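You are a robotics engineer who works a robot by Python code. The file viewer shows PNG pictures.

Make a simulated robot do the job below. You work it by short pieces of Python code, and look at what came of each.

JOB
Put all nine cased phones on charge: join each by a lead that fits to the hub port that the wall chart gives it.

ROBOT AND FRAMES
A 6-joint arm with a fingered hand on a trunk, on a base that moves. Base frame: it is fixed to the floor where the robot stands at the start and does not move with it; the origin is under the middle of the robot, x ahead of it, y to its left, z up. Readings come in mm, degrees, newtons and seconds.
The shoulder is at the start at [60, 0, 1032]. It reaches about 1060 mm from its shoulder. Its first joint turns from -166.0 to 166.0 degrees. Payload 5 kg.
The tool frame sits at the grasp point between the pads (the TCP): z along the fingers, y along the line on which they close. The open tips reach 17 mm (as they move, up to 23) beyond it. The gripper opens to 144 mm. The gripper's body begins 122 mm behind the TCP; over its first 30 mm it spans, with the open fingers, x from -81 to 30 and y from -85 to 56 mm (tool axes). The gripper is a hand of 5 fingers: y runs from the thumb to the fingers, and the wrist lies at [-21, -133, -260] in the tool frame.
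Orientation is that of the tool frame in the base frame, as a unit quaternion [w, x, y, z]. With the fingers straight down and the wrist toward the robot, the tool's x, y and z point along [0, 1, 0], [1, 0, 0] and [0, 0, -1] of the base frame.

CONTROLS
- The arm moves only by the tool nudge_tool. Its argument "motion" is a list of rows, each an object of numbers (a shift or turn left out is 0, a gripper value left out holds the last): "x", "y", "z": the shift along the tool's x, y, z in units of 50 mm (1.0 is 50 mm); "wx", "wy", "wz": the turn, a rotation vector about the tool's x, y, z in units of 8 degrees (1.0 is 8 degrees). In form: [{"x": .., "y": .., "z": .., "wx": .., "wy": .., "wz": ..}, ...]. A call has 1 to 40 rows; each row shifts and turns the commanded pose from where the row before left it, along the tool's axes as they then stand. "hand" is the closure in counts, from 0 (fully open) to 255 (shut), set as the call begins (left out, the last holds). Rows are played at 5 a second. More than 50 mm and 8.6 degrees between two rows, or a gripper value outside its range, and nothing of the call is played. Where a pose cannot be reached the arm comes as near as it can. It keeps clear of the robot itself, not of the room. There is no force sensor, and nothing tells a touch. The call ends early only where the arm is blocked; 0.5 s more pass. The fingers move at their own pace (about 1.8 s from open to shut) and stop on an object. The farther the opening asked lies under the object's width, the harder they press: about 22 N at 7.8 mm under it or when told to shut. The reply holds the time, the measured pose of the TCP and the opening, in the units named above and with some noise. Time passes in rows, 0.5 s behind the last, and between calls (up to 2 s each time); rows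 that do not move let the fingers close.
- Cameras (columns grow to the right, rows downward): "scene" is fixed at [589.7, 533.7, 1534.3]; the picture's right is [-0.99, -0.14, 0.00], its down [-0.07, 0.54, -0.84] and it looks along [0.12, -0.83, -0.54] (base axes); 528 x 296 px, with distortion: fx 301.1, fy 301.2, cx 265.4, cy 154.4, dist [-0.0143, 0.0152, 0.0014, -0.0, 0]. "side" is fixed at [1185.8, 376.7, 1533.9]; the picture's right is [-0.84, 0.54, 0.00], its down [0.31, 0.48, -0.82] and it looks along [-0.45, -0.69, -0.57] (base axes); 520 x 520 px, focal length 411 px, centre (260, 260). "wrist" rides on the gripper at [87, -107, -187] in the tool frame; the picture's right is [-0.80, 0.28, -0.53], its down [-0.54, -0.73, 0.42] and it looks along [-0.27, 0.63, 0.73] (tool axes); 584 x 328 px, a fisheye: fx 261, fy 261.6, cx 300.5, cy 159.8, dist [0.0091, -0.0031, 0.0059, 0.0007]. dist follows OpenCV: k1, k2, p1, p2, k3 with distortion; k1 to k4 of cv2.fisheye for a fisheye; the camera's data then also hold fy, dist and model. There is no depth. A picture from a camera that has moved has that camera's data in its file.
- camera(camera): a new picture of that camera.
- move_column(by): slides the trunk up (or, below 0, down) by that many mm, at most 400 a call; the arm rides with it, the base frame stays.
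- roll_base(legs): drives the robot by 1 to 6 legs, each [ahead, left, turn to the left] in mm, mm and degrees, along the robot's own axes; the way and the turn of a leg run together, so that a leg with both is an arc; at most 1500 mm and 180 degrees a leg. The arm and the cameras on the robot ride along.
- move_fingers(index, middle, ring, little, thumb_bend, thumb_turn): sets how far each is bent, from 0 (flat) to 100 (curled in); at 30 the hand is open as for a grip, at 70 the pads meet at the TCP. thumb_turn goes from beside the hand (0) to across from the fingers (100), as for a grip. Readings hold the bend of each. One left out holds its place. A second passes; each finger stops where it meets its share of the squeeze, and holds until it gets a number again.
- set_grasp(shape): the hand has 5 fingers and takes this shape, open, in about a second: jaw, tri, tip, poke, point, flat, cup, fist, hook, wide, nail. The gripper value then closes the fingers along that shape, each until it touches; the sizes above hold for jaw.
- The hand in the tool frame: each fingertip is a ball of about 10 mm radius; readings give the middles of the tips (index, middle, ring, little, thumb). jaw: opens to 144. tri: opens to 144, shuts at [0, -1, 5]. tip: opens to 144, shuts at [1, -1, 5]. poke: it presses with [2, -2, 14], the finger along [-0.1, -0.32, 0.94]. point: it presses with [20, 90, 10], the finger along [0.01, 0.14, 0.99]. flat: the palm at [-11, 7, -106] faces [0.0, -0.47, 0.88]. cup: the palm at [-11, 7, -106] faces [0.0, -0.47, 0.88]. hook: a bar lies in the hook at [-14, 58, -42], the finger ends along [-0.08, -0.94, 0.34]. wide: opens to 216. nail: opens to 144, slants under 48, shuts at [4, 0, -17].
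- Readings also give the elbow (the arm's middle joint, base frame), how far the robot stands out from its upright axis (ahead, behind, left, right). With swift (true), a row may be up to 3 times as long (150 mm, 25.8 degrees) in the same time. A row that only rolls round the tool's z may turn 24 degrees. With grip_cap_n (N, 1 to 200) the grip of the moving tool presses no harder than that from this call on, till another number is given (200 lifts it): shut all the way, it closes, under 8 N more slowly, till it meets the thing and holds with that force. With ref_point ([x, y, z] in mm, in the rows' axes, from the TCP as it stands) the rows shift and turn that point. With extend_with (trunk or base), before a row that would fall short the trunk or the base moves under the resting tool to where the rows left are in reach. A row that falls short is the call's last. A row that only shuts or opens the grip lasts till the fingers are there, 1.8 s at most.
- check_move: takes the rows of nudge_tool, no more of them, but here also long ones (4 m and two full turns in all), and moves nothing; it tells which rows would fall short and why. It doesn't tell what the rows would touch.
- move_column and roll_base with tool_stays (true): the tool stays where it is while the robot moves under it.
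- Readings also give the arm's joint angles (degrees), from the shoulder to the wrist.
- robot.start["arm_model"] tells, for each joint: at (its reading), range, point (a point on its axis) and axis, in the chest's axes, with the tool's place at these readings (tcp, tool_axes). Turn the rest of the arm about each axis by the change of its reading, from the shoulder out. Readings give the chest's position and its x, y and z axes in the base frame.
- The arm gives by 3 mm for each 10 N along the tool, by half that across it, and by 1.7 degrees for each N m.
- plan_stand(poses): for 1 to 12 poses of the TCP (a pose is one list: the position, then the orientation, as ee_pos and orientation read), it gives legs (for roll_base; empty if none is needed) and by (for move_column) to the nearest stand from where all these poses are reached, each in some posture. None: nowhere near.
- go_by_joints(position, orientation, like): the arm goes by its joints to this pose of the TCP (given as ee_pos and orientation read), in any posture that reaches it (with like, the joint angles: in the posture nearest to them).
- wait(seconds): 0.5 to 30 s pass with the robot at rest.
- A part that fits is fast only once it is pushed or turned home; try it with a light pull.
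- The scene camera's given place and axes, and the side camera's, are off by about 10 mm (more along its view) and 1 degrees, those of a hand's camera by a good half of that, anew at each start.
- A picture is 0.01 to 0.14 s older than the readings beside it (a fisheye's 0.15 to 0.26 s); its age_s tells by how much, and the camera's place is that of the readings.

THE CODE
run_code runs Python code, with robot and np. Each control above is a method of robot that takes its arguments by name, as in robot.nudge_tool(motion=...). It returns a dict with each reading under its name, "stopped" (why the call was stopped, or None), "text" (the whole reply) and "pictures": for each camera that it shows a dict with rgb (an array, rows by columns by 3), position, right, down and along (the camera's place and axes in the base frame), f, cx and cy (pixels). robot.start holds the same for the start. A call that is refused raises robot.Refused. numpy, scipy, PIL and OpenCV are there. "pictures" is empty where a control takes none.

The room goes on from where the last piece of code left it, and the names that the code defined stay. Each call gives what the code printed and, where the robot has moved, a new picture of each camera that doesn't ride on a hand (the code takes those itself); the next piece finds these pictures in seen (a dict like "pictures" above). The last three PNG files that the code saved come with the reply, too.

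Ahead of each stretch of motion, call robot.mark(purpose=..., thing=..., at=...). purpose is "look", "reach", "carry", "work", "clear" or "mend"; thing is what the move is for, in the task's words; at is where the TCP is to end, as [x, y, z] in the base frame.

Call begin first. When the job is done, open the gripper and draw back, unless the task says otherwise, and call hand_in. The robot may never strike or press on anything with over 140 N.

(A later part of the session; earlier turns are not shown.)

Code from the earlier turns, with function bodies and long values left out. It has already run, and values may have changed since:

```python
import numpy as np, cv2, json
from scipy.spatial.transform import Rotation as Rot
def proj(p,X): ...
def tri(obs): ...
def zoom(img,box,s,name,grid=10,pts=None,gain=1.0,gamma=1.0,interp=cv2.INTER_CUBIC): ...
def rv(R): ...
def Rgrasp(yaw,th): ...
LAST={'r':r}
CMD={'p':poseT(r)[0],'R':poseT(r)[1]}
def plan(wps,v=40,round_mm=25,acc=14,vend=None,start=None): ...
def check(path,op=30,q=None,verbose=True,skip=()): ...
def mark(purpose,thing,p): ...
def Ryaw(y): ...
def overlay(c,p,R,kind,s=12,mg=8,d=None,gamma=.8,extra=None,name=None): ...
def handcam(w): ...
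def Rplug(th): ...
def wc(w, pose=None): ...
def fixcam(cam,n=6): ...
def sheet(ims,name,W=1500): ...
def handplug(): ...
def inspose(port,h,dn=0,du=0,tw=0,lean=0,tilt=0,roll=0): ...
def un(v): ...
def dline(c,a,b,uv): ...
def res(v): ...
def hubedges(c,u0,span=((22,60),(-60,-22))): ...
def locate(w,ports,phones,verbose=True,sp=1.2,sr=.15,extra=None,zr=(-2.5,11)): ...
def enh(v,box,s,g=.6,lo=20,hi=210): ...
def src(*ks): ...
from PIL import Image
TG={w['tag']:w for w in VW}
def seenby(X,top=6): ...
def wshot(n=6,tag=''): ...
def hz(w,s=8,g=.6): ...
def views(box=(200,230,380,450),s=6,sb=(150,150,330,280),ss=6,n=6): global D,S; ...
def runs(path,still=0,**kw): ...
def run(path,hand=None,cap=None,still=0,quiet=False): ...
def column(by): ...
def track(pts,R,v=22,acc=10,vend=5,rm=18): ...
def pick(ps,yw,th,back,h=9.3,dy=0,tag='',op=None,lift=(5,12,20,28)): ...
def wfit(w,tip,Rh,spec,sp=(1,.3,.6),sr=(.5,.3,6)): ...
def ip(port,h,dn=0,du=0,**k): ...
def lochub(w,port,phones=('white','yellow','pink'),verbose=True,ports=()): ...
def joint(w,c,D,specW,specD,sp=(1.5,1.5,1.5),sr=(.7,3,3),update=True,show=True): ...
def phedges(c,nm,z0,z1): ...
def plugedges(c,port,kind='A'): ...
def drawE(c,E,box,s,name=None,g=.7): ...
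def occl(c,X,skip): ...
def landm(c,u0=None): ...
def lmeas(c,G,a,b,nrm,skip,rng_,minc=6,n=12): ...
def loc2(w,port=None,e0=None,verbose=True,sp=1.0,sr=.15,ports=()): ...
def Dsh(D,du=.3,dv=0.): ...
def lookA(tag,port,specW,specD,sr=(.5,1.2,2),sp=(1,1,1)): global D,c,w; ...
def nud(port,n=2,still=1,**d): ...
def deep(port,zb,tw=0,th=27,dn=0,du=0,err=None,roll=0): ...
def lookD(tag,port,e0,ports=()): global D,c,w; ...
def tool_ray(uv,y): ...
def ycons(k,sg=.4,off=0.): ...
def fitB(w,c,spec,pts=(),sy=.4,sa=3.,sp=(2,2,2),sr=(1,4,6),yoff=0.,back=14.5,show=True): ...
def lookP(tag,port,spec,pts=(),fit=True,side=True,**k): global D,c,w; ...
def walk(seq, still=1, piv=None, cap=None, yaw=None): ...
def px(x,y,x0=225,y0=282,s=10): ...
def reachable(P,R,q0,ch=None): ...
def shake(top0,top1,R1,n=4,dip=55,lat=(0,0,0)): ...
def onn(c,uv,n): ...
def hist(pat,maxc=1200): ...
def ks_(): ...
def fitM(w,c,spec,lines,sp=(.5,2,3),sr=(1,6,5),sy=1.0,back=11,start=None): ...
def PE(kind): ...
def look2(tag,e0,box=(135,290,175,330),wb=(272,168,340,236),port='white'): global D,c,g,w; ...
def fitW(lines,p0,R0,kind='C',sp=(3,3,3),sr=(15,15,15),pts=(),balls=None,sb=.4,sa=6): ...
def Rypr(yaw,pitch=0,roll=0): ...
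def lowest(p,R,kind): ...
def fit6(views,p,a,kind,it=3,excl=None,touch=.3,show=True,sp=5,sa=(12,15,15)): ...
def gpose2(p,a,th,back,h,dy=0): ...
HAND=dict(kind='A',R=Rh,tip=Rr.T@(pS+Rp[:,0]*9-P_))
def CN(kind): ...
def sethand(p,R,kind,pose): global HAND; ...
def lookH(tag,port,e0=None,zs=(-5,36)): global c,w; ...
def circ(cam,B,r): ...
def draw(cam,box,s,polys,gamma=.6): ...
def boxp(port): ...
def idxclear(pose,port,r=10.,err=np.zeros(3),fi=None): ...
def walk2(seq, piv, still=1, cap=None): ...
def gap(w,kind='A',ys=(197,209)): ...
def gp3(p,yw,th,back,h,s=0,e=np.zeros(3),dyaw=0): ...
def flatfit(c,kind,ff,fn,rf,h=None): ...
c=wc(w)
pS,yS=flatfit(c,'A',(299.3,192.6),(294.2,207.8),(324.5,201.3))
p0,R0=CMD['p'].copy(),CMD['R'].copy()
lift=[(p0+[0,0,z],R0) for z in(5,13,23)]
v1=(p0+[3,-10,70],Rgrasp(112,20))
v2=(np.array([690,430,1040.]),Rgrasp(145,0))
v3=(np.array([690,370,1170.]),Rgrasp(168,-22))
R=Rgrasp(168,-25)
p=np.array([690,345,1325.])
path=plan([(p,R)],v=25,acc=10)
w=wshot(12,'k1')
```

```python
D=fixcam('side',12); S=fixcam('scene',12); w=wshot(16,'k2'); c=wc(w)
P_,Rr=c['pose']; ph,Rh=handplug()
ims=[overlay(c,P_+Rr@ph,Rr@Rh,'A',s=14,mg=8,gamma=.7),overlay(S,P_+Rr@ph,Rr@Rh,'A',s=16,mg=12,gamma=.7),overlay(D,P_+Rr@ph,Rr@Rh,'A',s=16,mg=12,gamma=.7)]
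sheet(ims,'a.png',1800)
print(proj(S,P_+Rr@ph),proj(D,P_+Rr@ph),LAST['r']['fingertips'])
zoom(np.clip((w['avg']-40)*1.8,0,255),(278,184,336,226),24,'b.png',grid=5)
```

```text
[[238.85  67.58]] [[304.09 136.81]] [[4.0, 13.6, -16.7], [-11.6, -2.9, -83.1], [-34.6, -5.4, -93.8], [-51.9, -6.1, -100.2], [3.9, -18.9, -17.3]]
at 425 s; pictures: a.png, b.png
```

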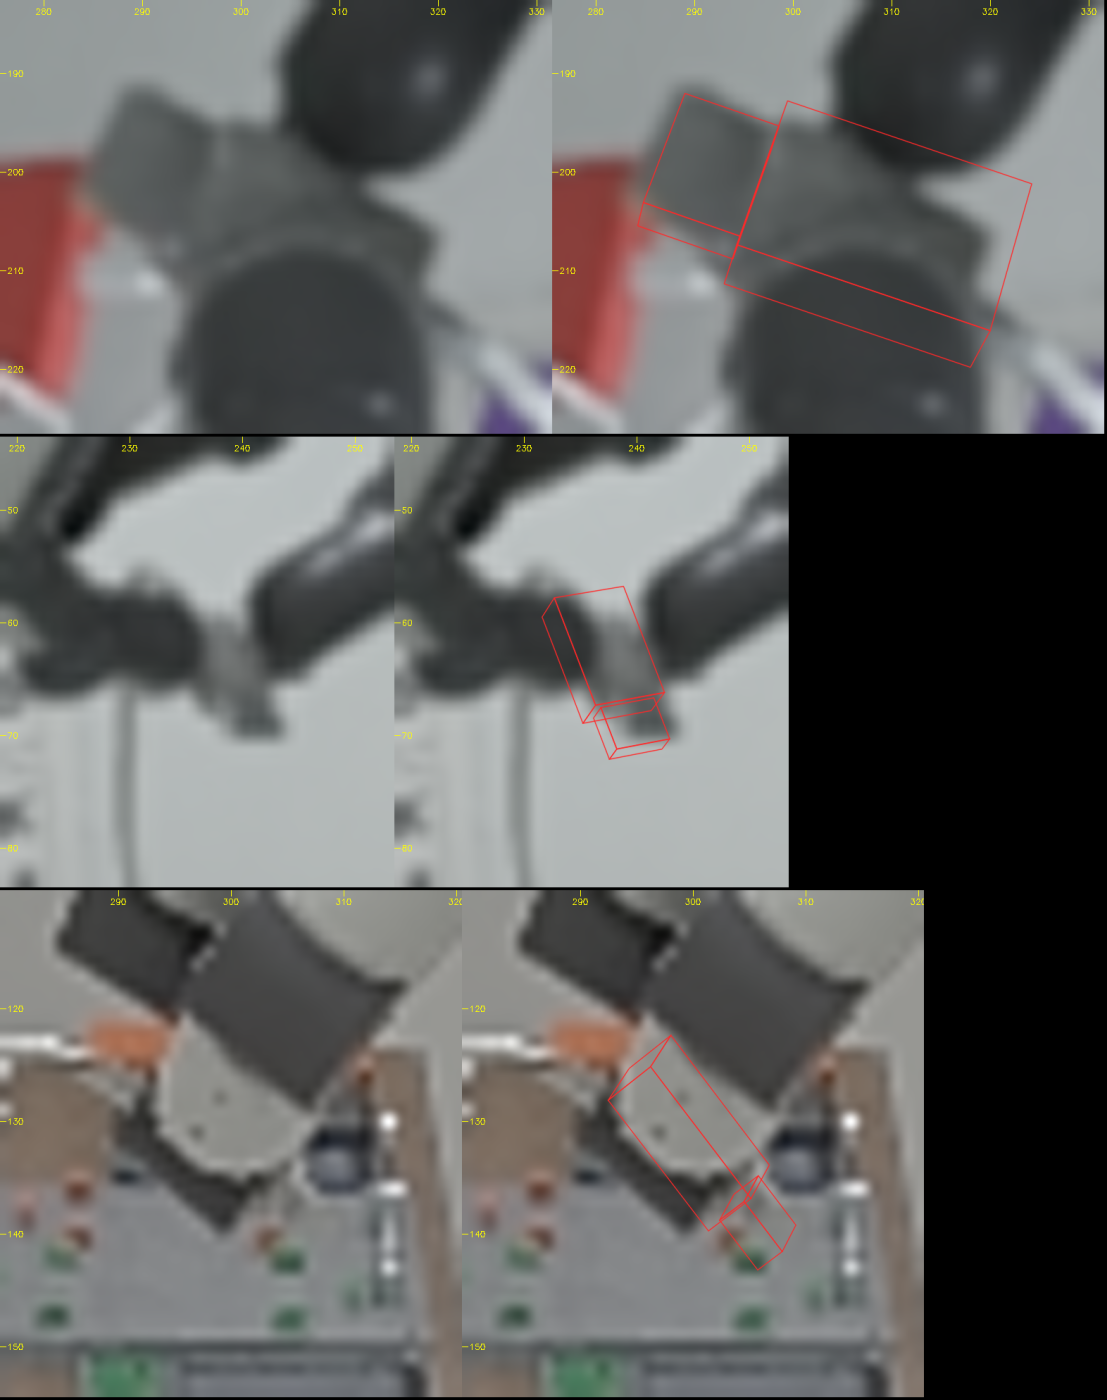

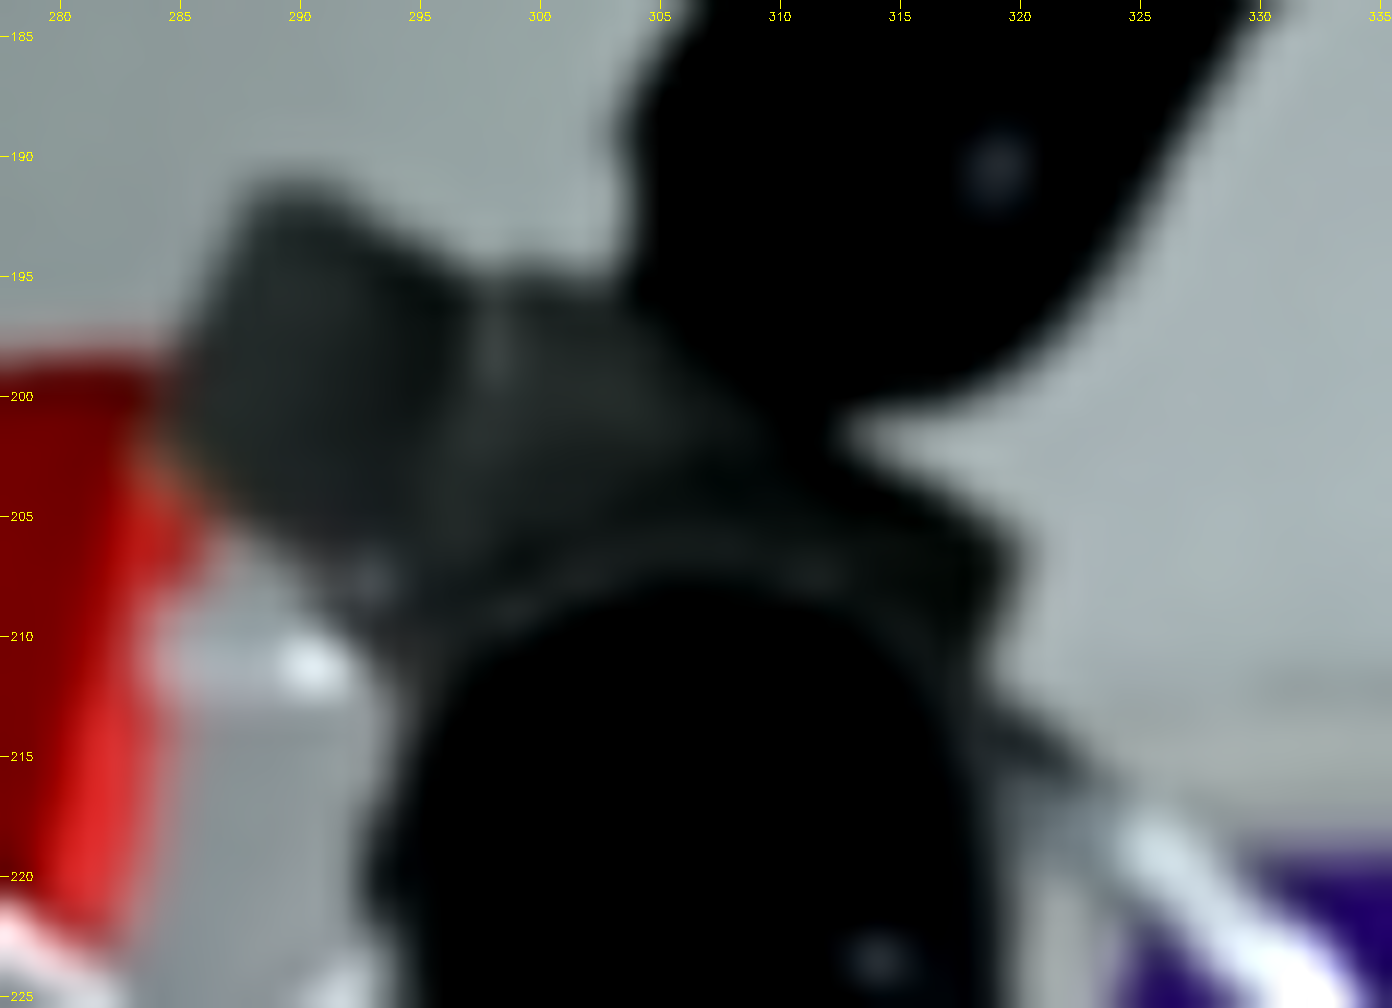

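```python
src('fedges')
hist('fitB(w,c')
```

```text
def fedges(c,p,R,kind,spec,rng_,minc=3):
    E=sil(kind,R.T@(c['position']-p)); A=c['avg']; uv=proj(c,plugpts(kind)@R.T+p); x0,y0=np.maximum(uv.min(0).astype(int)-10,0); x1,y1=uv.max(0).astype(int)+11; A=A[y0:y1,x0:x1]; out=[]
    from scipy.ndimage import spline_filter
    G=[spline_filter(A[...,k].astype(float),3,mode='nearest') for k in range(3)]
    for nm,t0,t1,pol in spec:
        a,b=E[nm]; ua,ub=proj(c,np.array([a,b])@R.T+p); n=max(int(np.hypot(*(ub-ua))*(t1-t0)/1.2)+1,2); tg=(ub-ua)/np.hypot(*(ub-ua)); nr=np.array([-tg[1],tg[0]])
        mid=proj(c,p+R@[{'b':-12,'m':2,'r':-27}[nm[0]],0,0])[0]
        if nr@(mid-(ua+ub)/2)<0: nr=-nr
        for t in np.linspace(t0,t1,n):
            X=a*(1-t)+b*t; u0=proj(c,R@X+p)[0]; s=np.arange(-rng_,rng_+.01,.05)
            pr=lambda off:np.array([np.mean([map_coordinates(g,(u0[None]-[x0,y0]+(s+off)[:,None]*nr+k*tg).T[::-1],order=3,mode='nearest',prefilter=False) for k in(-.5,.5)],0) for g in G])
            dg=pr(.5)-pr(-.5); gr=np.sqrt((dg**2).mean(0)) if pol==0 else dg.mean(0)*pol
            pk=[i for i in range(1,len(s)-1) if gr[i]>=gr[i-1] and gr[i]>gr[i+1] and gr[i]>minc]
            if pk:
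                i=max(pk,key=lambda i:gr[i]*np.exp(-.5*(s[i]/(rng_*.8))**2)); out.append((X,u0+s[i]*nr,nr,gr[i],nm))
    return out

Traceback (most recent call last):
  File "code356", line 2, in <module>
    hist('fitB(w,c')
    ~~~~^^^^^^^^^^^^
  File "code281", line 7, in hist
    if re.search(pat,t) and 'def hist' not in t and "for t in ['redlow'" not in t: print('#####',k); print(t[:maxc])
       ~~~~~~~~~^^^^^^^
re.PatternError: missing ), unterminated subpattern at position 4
at 425 s; pictures: none, as the robot has not moved
```

```python
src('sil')
hc=handcam(w); ft=np.array(w['r']['fingertips'])
# scene cam in hand frame
def incam(cam,pose):
    P_,Rr=pose; d=dict(cam); d['position']=Rr.T@(cam['position']-P_)
    for k in('right','down','along'): d[k]=Rr.T@cam[k]
    return d
Sh=incam(S,c['pose']); Dh=incam(D,c['pose'])
def circ(cam,X,r=10):
    l=X-cam['position']; l/=np.linalg.norm(l); a=np.cross(l,[0.3,.5,1]); a/=np.linalg.norm(a); b=np.cross(l,a); t=np.linspace(0,2*np.pi,24,endpoint=False)
    return X+r*(np.cos(t)[:,None]*a+np.sin(t)[:,None]*b)
cn=CN('A'); pe=PE('A'); ph,Rh=handplug(); ims=[]; sols=[]
for roll in(-25,0,25):
    R0=Rh@Rot.from_rotvec(np.radians([roll,0,0])).as_matrix()
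    L=[(hc,*pe['far'],(313,201.3),.3),(hc,*pe['far'],(319,204.6),.3),(hc,*pe['far'],(300,194.3),.4),(hc,*pe['fr'],(319.7,209),.3),(hc,*pe['mfar'],(291,191),.3),(hc,*pe['mfar'],(296,194.2),.3),(hc,*pe['mnear'],(288,206),.4),(hc,(9,-6,0),(9,6,0),(287.3,193),.3),(hc,(9,-6,0),(9,6,0),(285,198),.3),(hc,*pe['ax'],(327,220),.8)]
    p_,R_=fitW(L,ph,R0,'A',sp=(5,5,5),sr=(20,20,20),balls=(ft[0],ft[4]),sb=1.5,sa=40)
    sols.append((p_,R_)); print(roll,'tip',(p_+9*R_[:,0]).round(1),'rot',np.degrees(rv(Rplug(20).T@R_)).round(1))
p_,R_=sols[1]
ims=[overlay(hc,p_,R_,'A',s=14,mg=8,gamma=.7,extra=[circ(hc,ft[0]),circ(hc,ft[4])]),overlay(Sh,p_,R_,'A',s=16,mg=12,gamma=.7,extra=[circ(Sh,ft[0]),circ(Sh,ft[4])]),overlay(Dh,p_,R_,'A',s=16,mg=12,gamma=.7,extra=[circ(Dh,ft[0]),circ(Dh,ft[4])])]
sheet(ims,'a.png',1800)
```

```text
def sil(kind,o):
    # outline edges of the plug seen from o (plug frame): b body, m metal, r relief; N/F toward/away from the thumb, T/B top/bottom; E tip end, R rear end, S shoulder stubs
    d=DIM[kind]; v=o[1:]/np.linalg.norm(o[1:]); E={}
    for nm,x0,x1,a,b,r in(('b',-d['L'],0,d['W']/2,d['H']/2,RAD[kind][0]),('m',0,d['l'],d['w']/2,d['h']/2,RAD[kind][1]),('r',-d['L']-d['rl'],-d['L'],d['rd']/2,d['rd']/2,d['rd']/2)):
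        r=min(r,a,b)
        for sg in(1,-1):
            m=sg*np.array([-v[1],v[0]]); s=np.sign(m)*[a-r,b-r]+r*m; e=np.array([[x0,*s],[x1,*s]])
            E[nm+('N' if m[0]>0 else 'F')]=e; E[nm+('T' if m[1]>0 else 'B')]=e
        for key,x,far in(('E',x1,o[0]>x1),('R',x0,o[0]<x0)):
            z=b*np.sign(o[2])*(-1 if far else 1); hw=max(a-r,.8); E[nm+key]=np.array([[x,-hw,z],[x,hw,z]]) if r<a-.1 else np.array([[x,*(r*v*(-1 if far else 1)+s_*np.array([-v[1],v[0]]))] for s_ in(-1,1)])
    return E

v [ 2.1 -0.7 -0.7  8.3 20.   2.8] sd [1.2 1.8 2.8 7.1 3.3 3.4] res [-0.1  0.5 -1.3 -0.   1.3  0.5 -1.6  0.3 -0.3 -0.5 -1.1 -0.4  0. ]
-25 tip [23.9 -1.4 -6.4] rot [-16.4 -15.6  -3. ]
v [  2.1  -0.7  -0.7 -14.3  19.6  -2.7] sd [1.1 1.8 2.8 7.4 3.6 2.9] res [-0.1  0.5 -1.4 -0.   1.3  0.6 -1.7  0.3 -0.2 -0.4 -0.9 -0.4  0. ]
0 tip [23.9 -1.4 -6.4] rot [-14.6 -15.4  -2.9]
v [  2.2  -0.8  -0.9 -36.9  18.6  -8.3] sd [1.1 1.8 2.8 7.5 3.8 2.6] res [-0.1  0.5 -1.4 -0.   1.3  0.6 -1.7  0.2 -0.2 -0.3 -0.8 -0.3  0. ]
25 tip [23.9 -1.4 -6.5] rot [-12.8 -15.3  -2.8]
at 425 s; pictures: a.png
```

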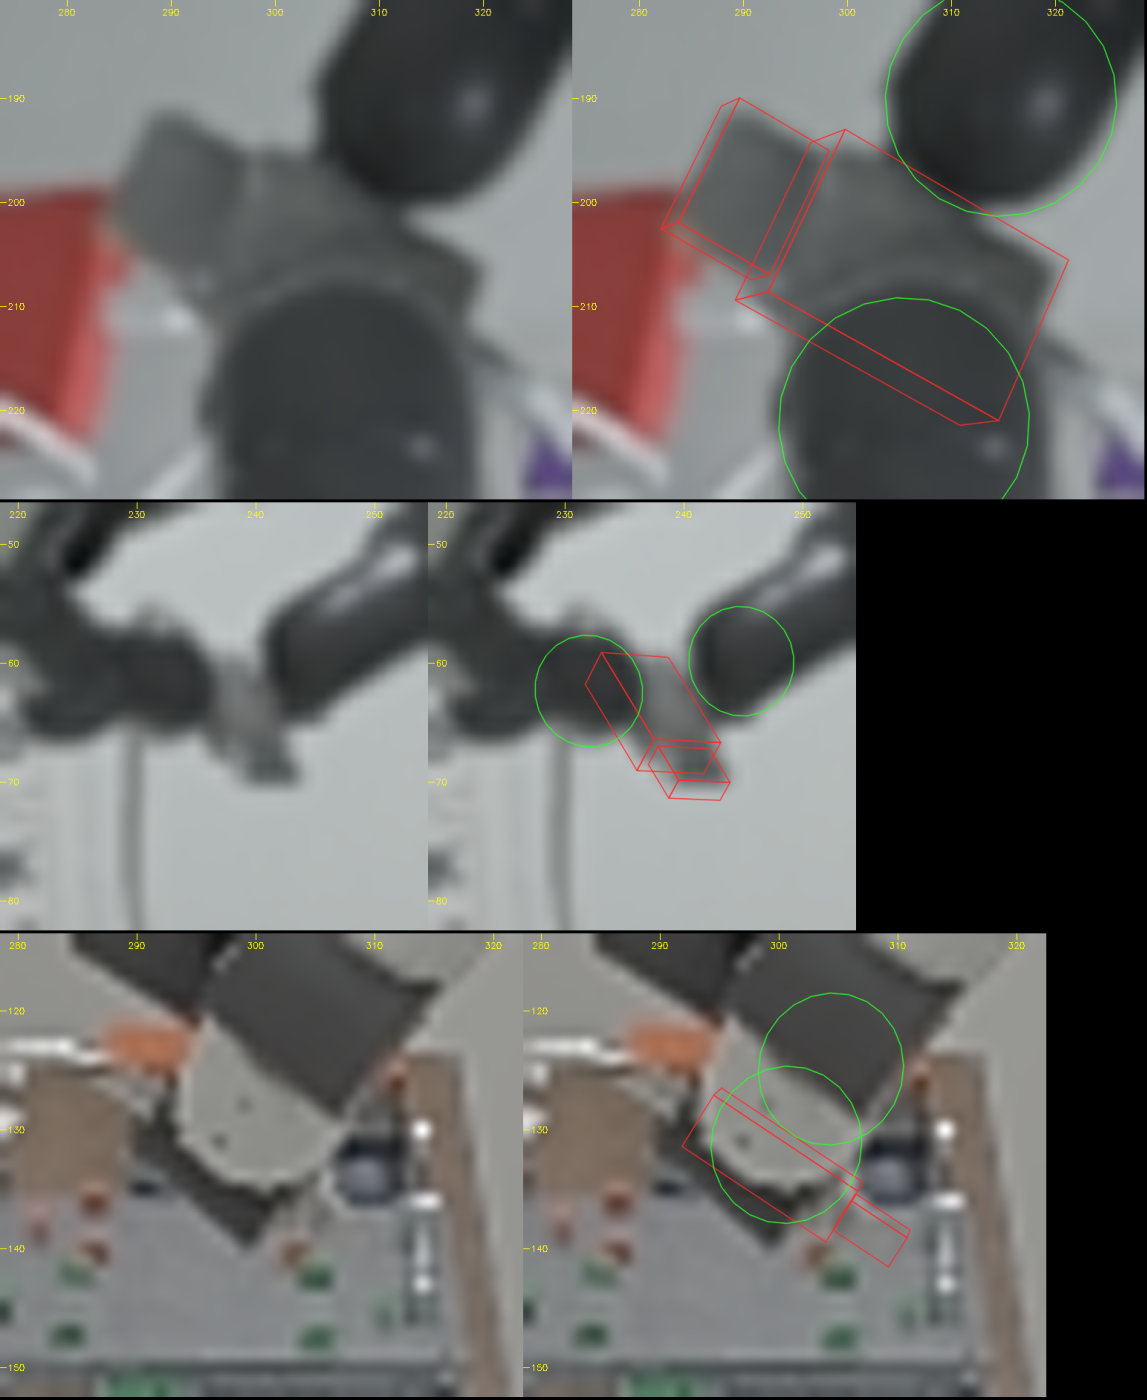

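```python
HAND['R']=R_; HAND['tip']=p_+9*R_[:,0]
D1=fixcam('side',1); S1=fixcam('scene',1)
sheet([zoom(D1['avg'],(220,240,350,400),7,None,gamma=.8),zoom(S1['avg'],(190,140,340,260),6,None,gamma=.8)],'a.png',1900)
wp=[(np.array([640,250,1325.]),Rgrasp(172,-25)),(np.array([580,118,1315.]),Rgrasp(178,-25))]
path1=plan(wp,v=22,acc=6,round_mm=60); check(path1,8)
wp2=[(np.array([580,118,1278.]),Rgrasp(180,-25)),(np.array([700,118,1160.]),Rgrasp(182,-15)),(np.array([740,150,1020.]),Rgrasp(182,5)),(np.array([660,172,910.]),Rgrasp(182,22)),gp3([612,170,0],182,26,13,22)]
path2=plan(wp2,v=28,acc=8,round_mm=50,start=path1[-1]); e=check(path1+path2,8)
```

```text
rows 15 ikerr 0.0 qend [  77.  -16.   86.  -77. -143.  116.] qmin [  30.  -19.   82. -124. -143.  115.] qmax [ 77. -13.  87. -77. -92. 130.] dq [4. 1. 1. 4. 5. 2.]
  clear {}
rows 38 ikerr 0.0 qend [  53.   29.  104. -121. -101.  100.] qmin [  30.  -19.   82. -124. -143.   98.] qmax [ 77.  29. 104. -77. -92. 130.] dq [4. 4. 2. 4. 5. 4.]
  clear {'table': (9.8, 0, 37), 'sign': (51.5, 96, 34)}
at 425 s; pictures: a.png
```

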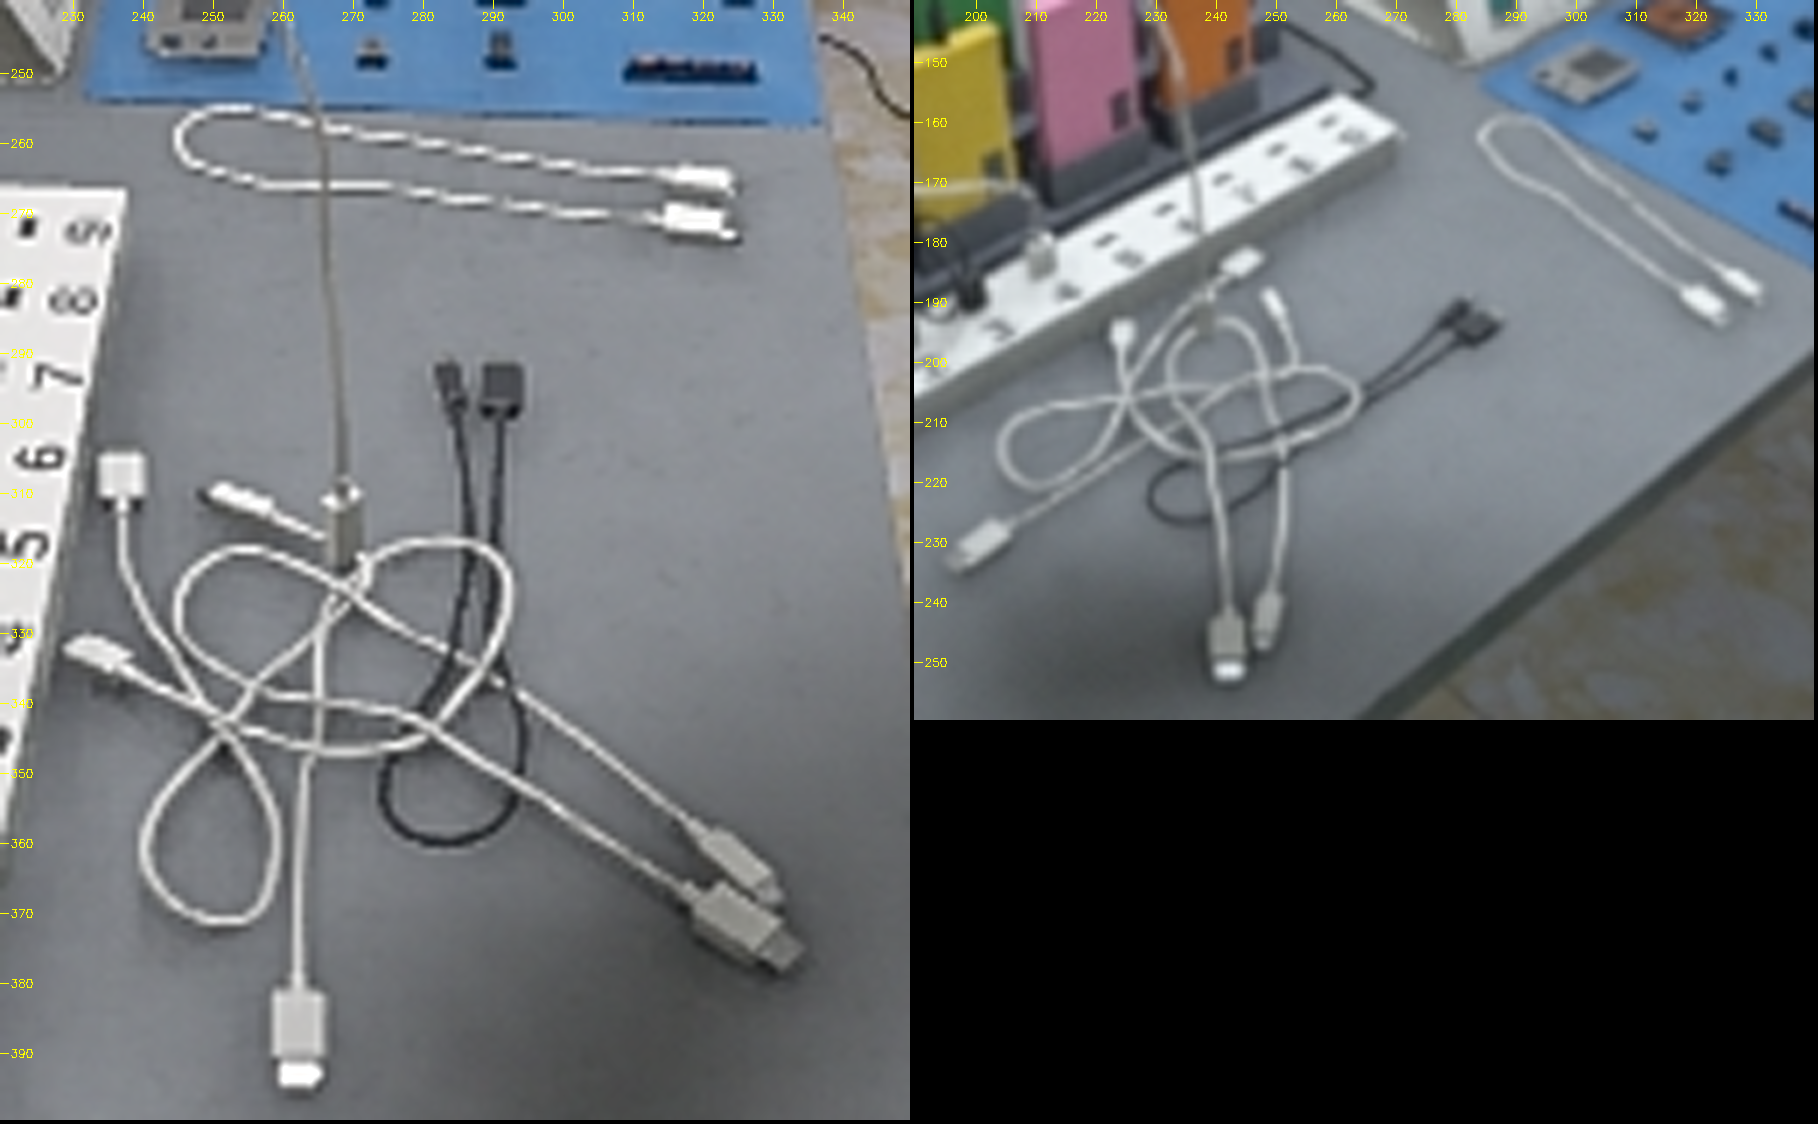

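```python
X,e=tri([(D1,(268.5,322)),(S1,(238,196))]); print(X,e,X-CMD['p'])
wp=[(np.array([650,250,1322.]),Rgrasp(172,-25)),(np.array([625,118,1305.]),Rgrasp(178,-25))]
path1=plan(wp,v=20,acc=4,round_mm=60)
wp2=[(np.array([625,118,1278.]),Rgrasp(180,-25)),(np.array([725,112,1175.]),Rgrasp(182,-15)),(np.array([735,140,1030.]),Rgrasp(182,5)),(np.array([655,160,915.]),Rgrasp(182,22)),gp3([590,160,0],182,26,13,24)]
path2=plan(wp2,v=28,acc=7,round_mm=50,start=path1[-1]); check(path1+path2,8)
mark('mend','lead for the pink phone: lay it down to re-seat its hub plug',path2[-1][0])
r=run(path1,still=2); r=run(path2,still=1)
views(box=(200,220,380,420),s=6,sb=(180,120,350,260),ss=6)
w=wshot(12,'k3'); sheet([zoom(w['avg'],(100,60,500,328),3,None,gamma=.7,grid=0),hz(w)],'c.png',1900)
```

```text
[731.85 329.33 897.56] [array([-0.2 , -0.82]), array([-0.16,  0.56])] [  41.85  -15.67 -427.44]
rows 39 ikerr 0.0 qend [  55.   27.  108. -122. -100.   98.] qmin [  30.  -17.   82. -124. -134.   98.] qmax [ 72.  27. 108. -85. -92. 130.] dq [4. 4. 3. 4. 4. 3.]
  clear {'table': (11.8, 0, 38), 'sign': (55.2, 96, 34)}
t 429.0 at [ 628.   117.7 1303. ] err [ 3.  -0.3 -2. ] rot [0.09 0.64 0.28] w 8.9 tips [5.2, 13.9, -16.1] [4.1, -18.0, -19.0] q [  72.  -11.   83.  -85. -134.  112.] cz 1031.9
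t 434.2 at [596.23 161.13 847.6 ] err [-2.19  0.83 -1.92] rot [-0.12  0.55 -0.04] w 8.7 tips [5.2, 13.9, -16.1] [3.8, -17.1, -18.5] q [  55.   26.  108. -122. -100.   98.] cz 1031.6
at 435 s; pictures: scene, side, a.png, b.png, c.png
```

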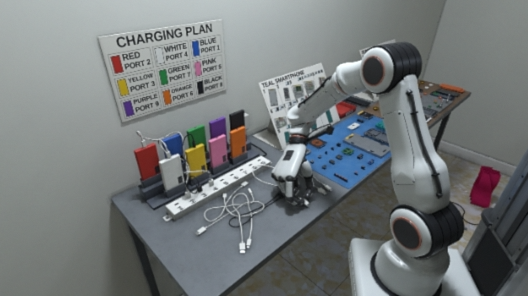

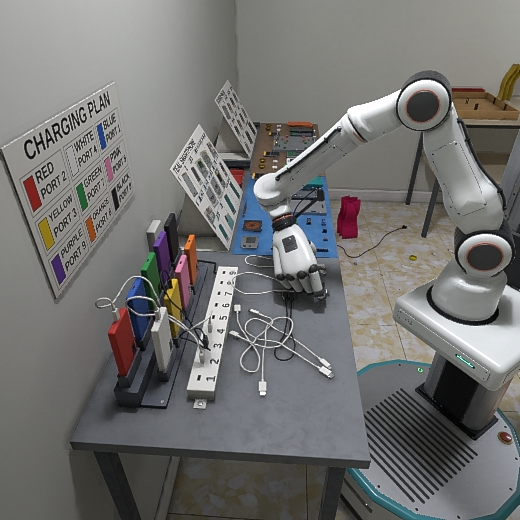

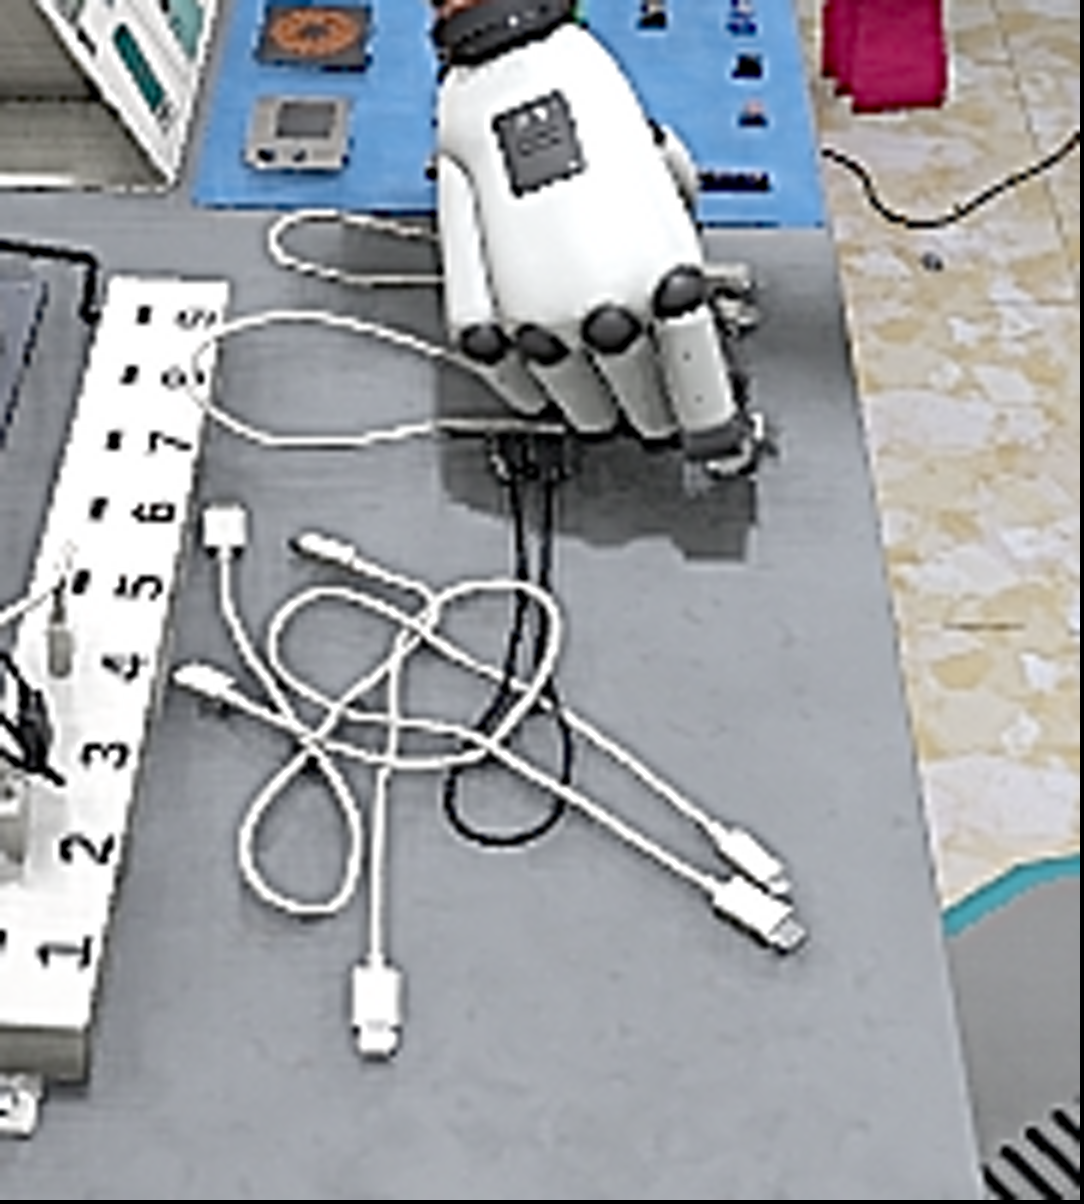

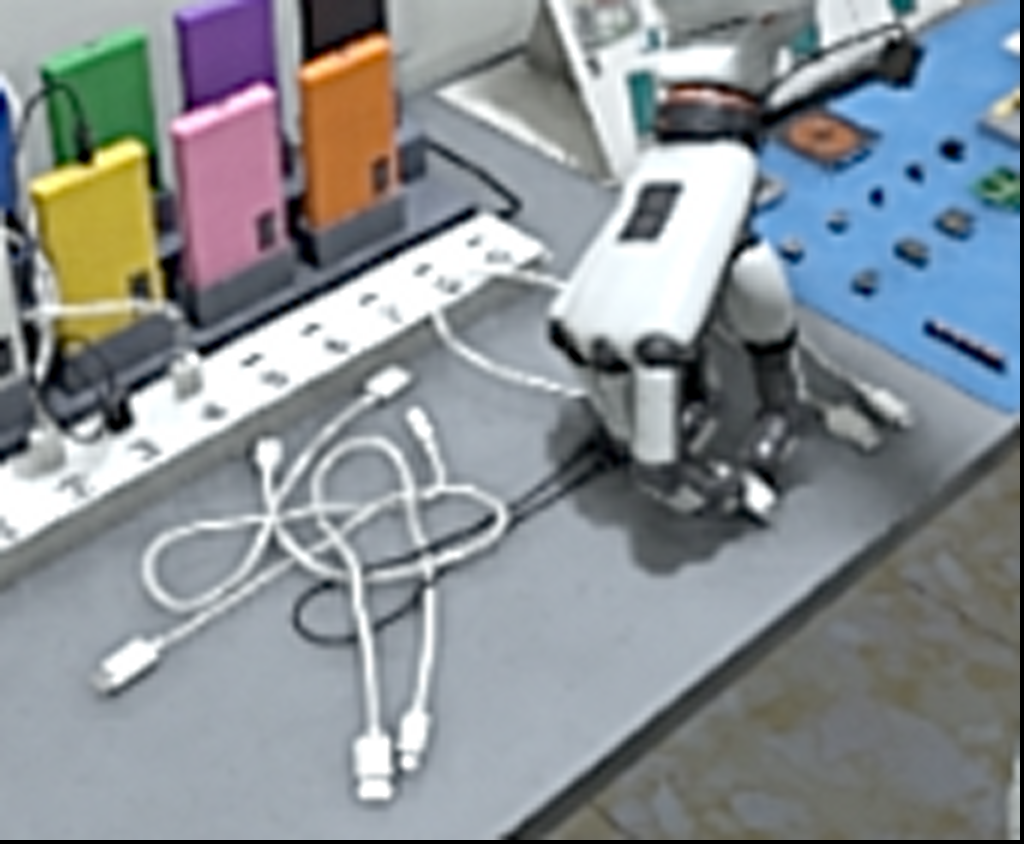

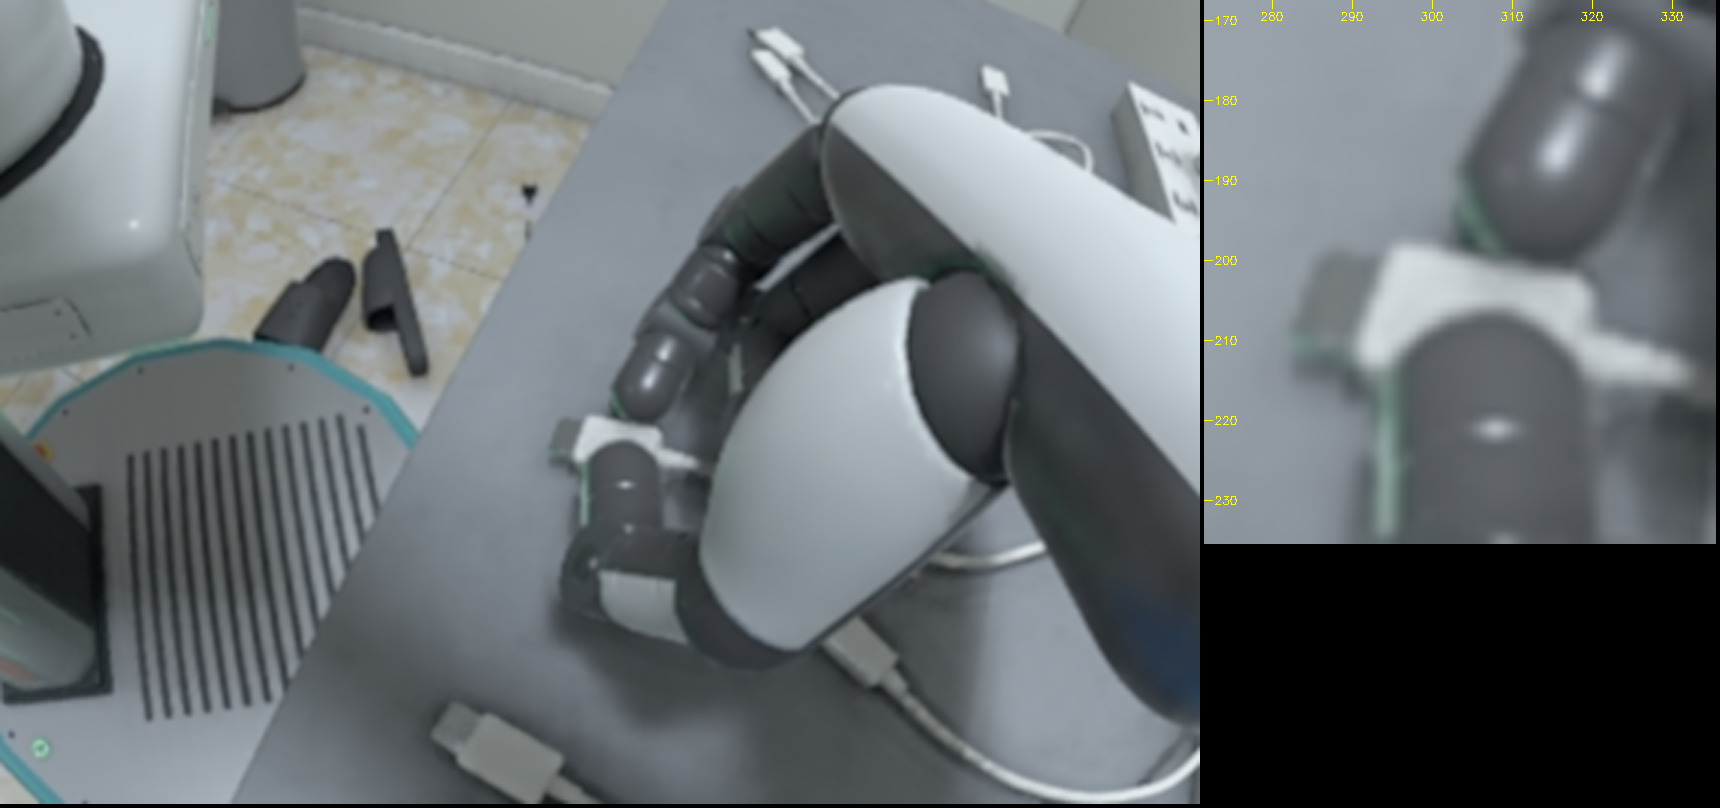

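```python
hist("'A8down'|'A8shut'|'h4hover'|'h4a'")
```

```text
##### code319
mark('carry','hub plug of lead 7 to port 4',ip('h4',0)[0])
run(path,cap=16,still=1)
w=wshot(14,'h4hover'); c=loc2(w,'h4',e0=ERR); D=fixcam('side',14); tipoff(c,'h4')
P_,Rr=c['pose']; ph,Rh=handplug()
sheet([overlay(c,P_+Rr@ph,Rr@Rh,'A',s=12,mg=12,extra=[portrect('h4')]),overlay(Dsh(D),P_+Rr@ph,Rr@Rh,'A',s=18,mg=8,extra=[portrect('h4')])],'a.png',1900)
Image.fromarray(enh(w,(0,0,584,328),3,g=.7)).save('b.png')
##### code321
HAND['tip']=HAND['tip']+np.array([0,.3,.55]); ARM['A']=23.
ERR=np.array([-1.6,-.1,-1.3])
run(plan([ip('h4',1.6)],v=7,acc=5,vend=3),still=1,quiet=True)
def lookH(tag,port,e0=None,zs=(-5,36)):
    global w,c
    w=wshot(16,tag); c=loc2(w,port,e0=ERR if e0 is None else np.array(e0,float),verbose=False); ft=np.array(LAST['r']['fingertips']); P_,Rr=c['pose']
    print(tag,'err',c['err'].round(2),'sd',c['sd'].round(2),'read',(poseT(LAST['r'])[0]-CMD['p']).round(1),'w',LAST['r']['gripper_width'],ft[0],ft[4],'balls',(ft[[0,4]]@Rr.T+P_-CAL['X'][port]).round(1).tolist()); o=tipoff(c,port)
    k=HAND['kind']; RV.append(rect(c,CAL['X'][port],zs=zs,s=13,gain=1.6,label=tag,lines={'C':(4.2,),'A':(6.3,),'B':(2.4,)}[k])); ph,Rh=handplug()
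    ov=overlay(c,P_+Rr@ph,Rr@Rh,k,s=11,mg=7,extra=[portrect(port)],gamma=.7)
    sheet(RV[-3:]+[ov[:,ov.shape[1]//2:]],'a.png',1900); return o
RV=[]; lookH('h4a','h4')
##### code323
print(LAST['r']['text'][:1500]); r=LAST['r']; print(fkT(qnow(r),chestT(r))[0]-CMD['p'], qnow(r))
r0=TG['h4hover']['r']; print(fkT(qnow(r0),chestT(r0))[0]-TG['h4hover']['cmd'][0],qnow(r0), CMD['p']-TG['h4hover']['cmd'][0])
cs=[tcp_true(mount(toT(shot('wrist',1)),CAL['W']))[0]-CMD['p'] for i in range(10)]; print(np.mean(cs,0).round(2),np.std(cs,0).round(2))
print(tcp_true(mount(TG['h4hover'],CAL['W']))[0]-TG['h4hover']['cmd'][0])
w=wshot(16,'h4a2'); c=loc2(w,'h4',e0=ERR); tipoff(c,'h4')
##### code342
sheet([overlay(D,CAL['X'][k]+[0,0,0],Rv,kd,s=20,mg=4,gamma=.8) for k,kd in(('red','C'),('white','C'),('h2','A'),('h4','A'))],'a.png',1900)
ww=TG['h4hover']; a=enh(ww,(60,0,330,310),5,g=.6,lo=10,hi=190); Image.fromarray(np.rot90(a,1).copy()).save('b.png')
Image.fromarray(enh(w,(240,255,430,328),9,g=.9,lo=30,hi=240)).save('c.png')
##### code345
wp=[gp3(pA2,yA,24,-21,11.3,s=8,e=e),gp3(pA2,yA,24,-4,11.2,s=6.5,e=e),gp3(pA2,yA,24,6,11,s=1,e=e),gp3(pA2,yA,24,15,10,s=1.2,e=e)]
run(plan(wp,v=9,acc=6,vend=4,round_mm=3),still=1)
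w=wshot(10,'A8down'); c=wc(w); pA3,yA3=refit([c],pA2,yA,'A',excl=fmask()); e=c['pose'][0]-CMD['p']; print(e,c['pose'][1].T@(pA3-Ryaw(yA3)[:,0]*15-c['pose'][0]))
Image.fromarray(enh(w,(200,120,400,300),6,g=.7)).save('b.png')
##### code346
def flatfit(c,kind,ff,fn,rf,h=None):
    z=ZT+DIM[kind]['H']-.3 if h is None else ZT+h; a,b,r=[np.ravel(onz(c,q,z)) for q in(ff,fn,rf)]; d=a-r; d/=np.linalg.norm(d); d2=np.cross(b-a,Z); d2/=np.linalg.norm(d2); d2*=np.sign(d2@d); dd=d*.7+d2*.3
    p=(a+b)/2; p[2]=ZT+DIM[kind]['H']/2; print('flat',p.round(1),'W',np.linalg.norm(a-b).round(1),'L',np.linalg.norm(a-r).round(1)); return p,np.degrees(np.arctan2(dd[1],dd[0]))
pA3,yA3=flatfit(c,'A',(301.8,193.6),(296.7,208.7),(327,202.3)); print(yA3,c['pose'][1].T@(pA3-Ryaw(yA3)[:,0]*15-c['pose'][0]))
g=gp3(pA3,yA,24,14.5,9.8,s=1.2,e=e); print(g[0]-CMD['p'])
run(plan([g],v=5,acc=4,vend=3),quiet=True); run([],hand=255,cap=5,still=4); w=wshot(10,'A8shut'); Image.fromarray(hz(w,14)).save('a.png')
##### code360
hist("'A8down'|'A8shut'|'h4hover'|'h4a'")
at 435 s; pictures: none, as the robot has not moved
```

```python
c=wc(w); e=c['pose'][0]-CMD['p']; print(e)
g=gp3([590,160,0],182,25,13,9.8,e=np.array([0,0,e[2]]))
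run(plan([g],v=6,acc=4,vend=3),cap=4,still=2)
w=wshot(14,'k4'); c=wc(w); print(c['pose'][0]-CMD['p'],w['r']['fingertips'][0],w['r']['fingertips'][4])
S=fixcam('scene',12)
sheet([hz(w,14),hz(TG['A8shut'],14),enh(S,(285,180,330,220),14)],'a.png',1950)
```

```text
[-2.51  0.4  -1.  ]
t 436.4 at [597.22 160.5  838.1 ] err [-1.49  0.19  1.86] rot [ 0.38  0.73 -0.08] w 9.6 tips [3.7, 14.0, -15.7] [3.8, -17.1, -18.5] q [  55.   27.  108. -123.  -98.   96.] cz 1031.7
[-1.81  0.22  2.84] [3.7, 14.0, -15.7] [3.8, -17.1, -18.5]
at 436 s; pictures: scene, side, a.png
```

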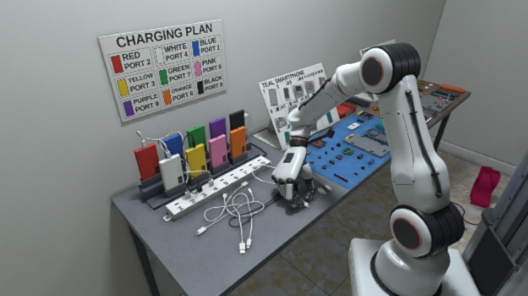

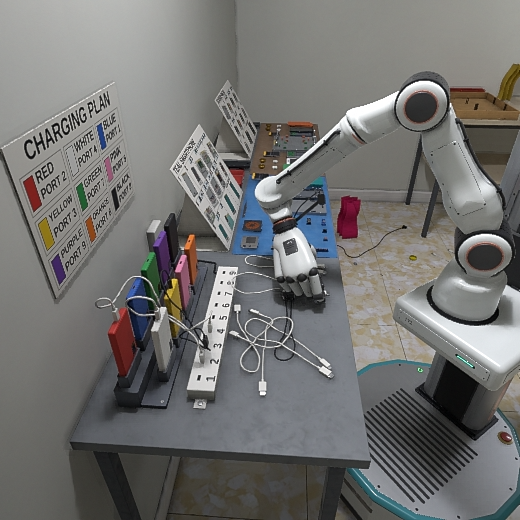

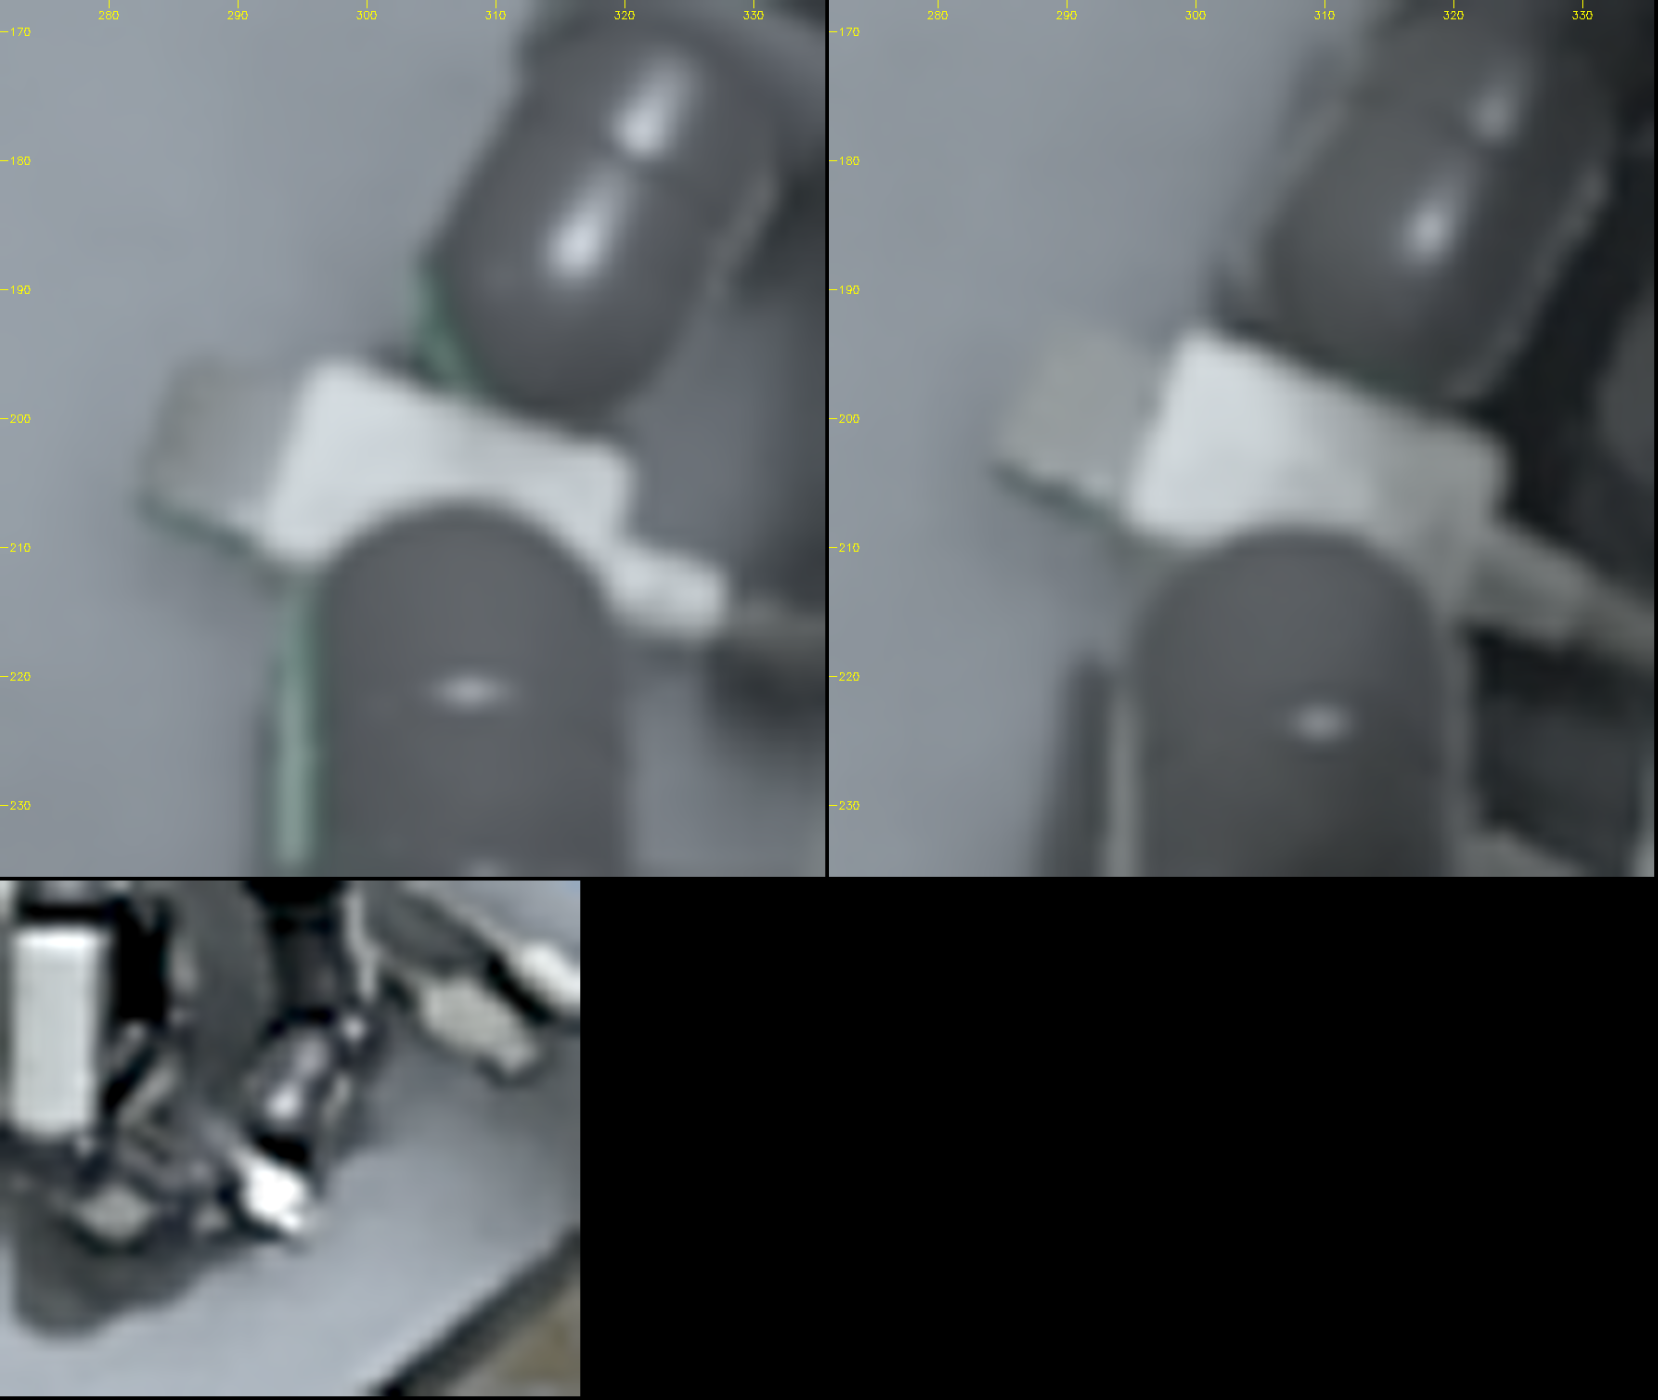

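```python
run([],hand=214,cap=5,still=2)
w=wshot(14,'k5'); c=wc(w); e=c['pose'][0]-CMD['p']; print(e,w['r']['fingertips'][0],w['r']['fingertips'][4])
zoom(w['avg'],(275,178,340,228),20,'a.png',grid=5,gamma=.8)
```

```text
t 438.1 at [596.4  160.75 835.6 ] err [-2.31  0.44 -0.64] rot [ 0.38  0.73 -0.08] w 24.0 tips [3.8, 22.7, -15.9] [3.3, -23.1, -18.3] q [  55.   27.  108. -123.  -98.   96.] cz 1031.6
[-2.51  0.16 -0.31] [3.8, 22.7, -15.9] [3.3, -23.1, -18.3]
at 438 s; pictures: scene, side, a.png
```

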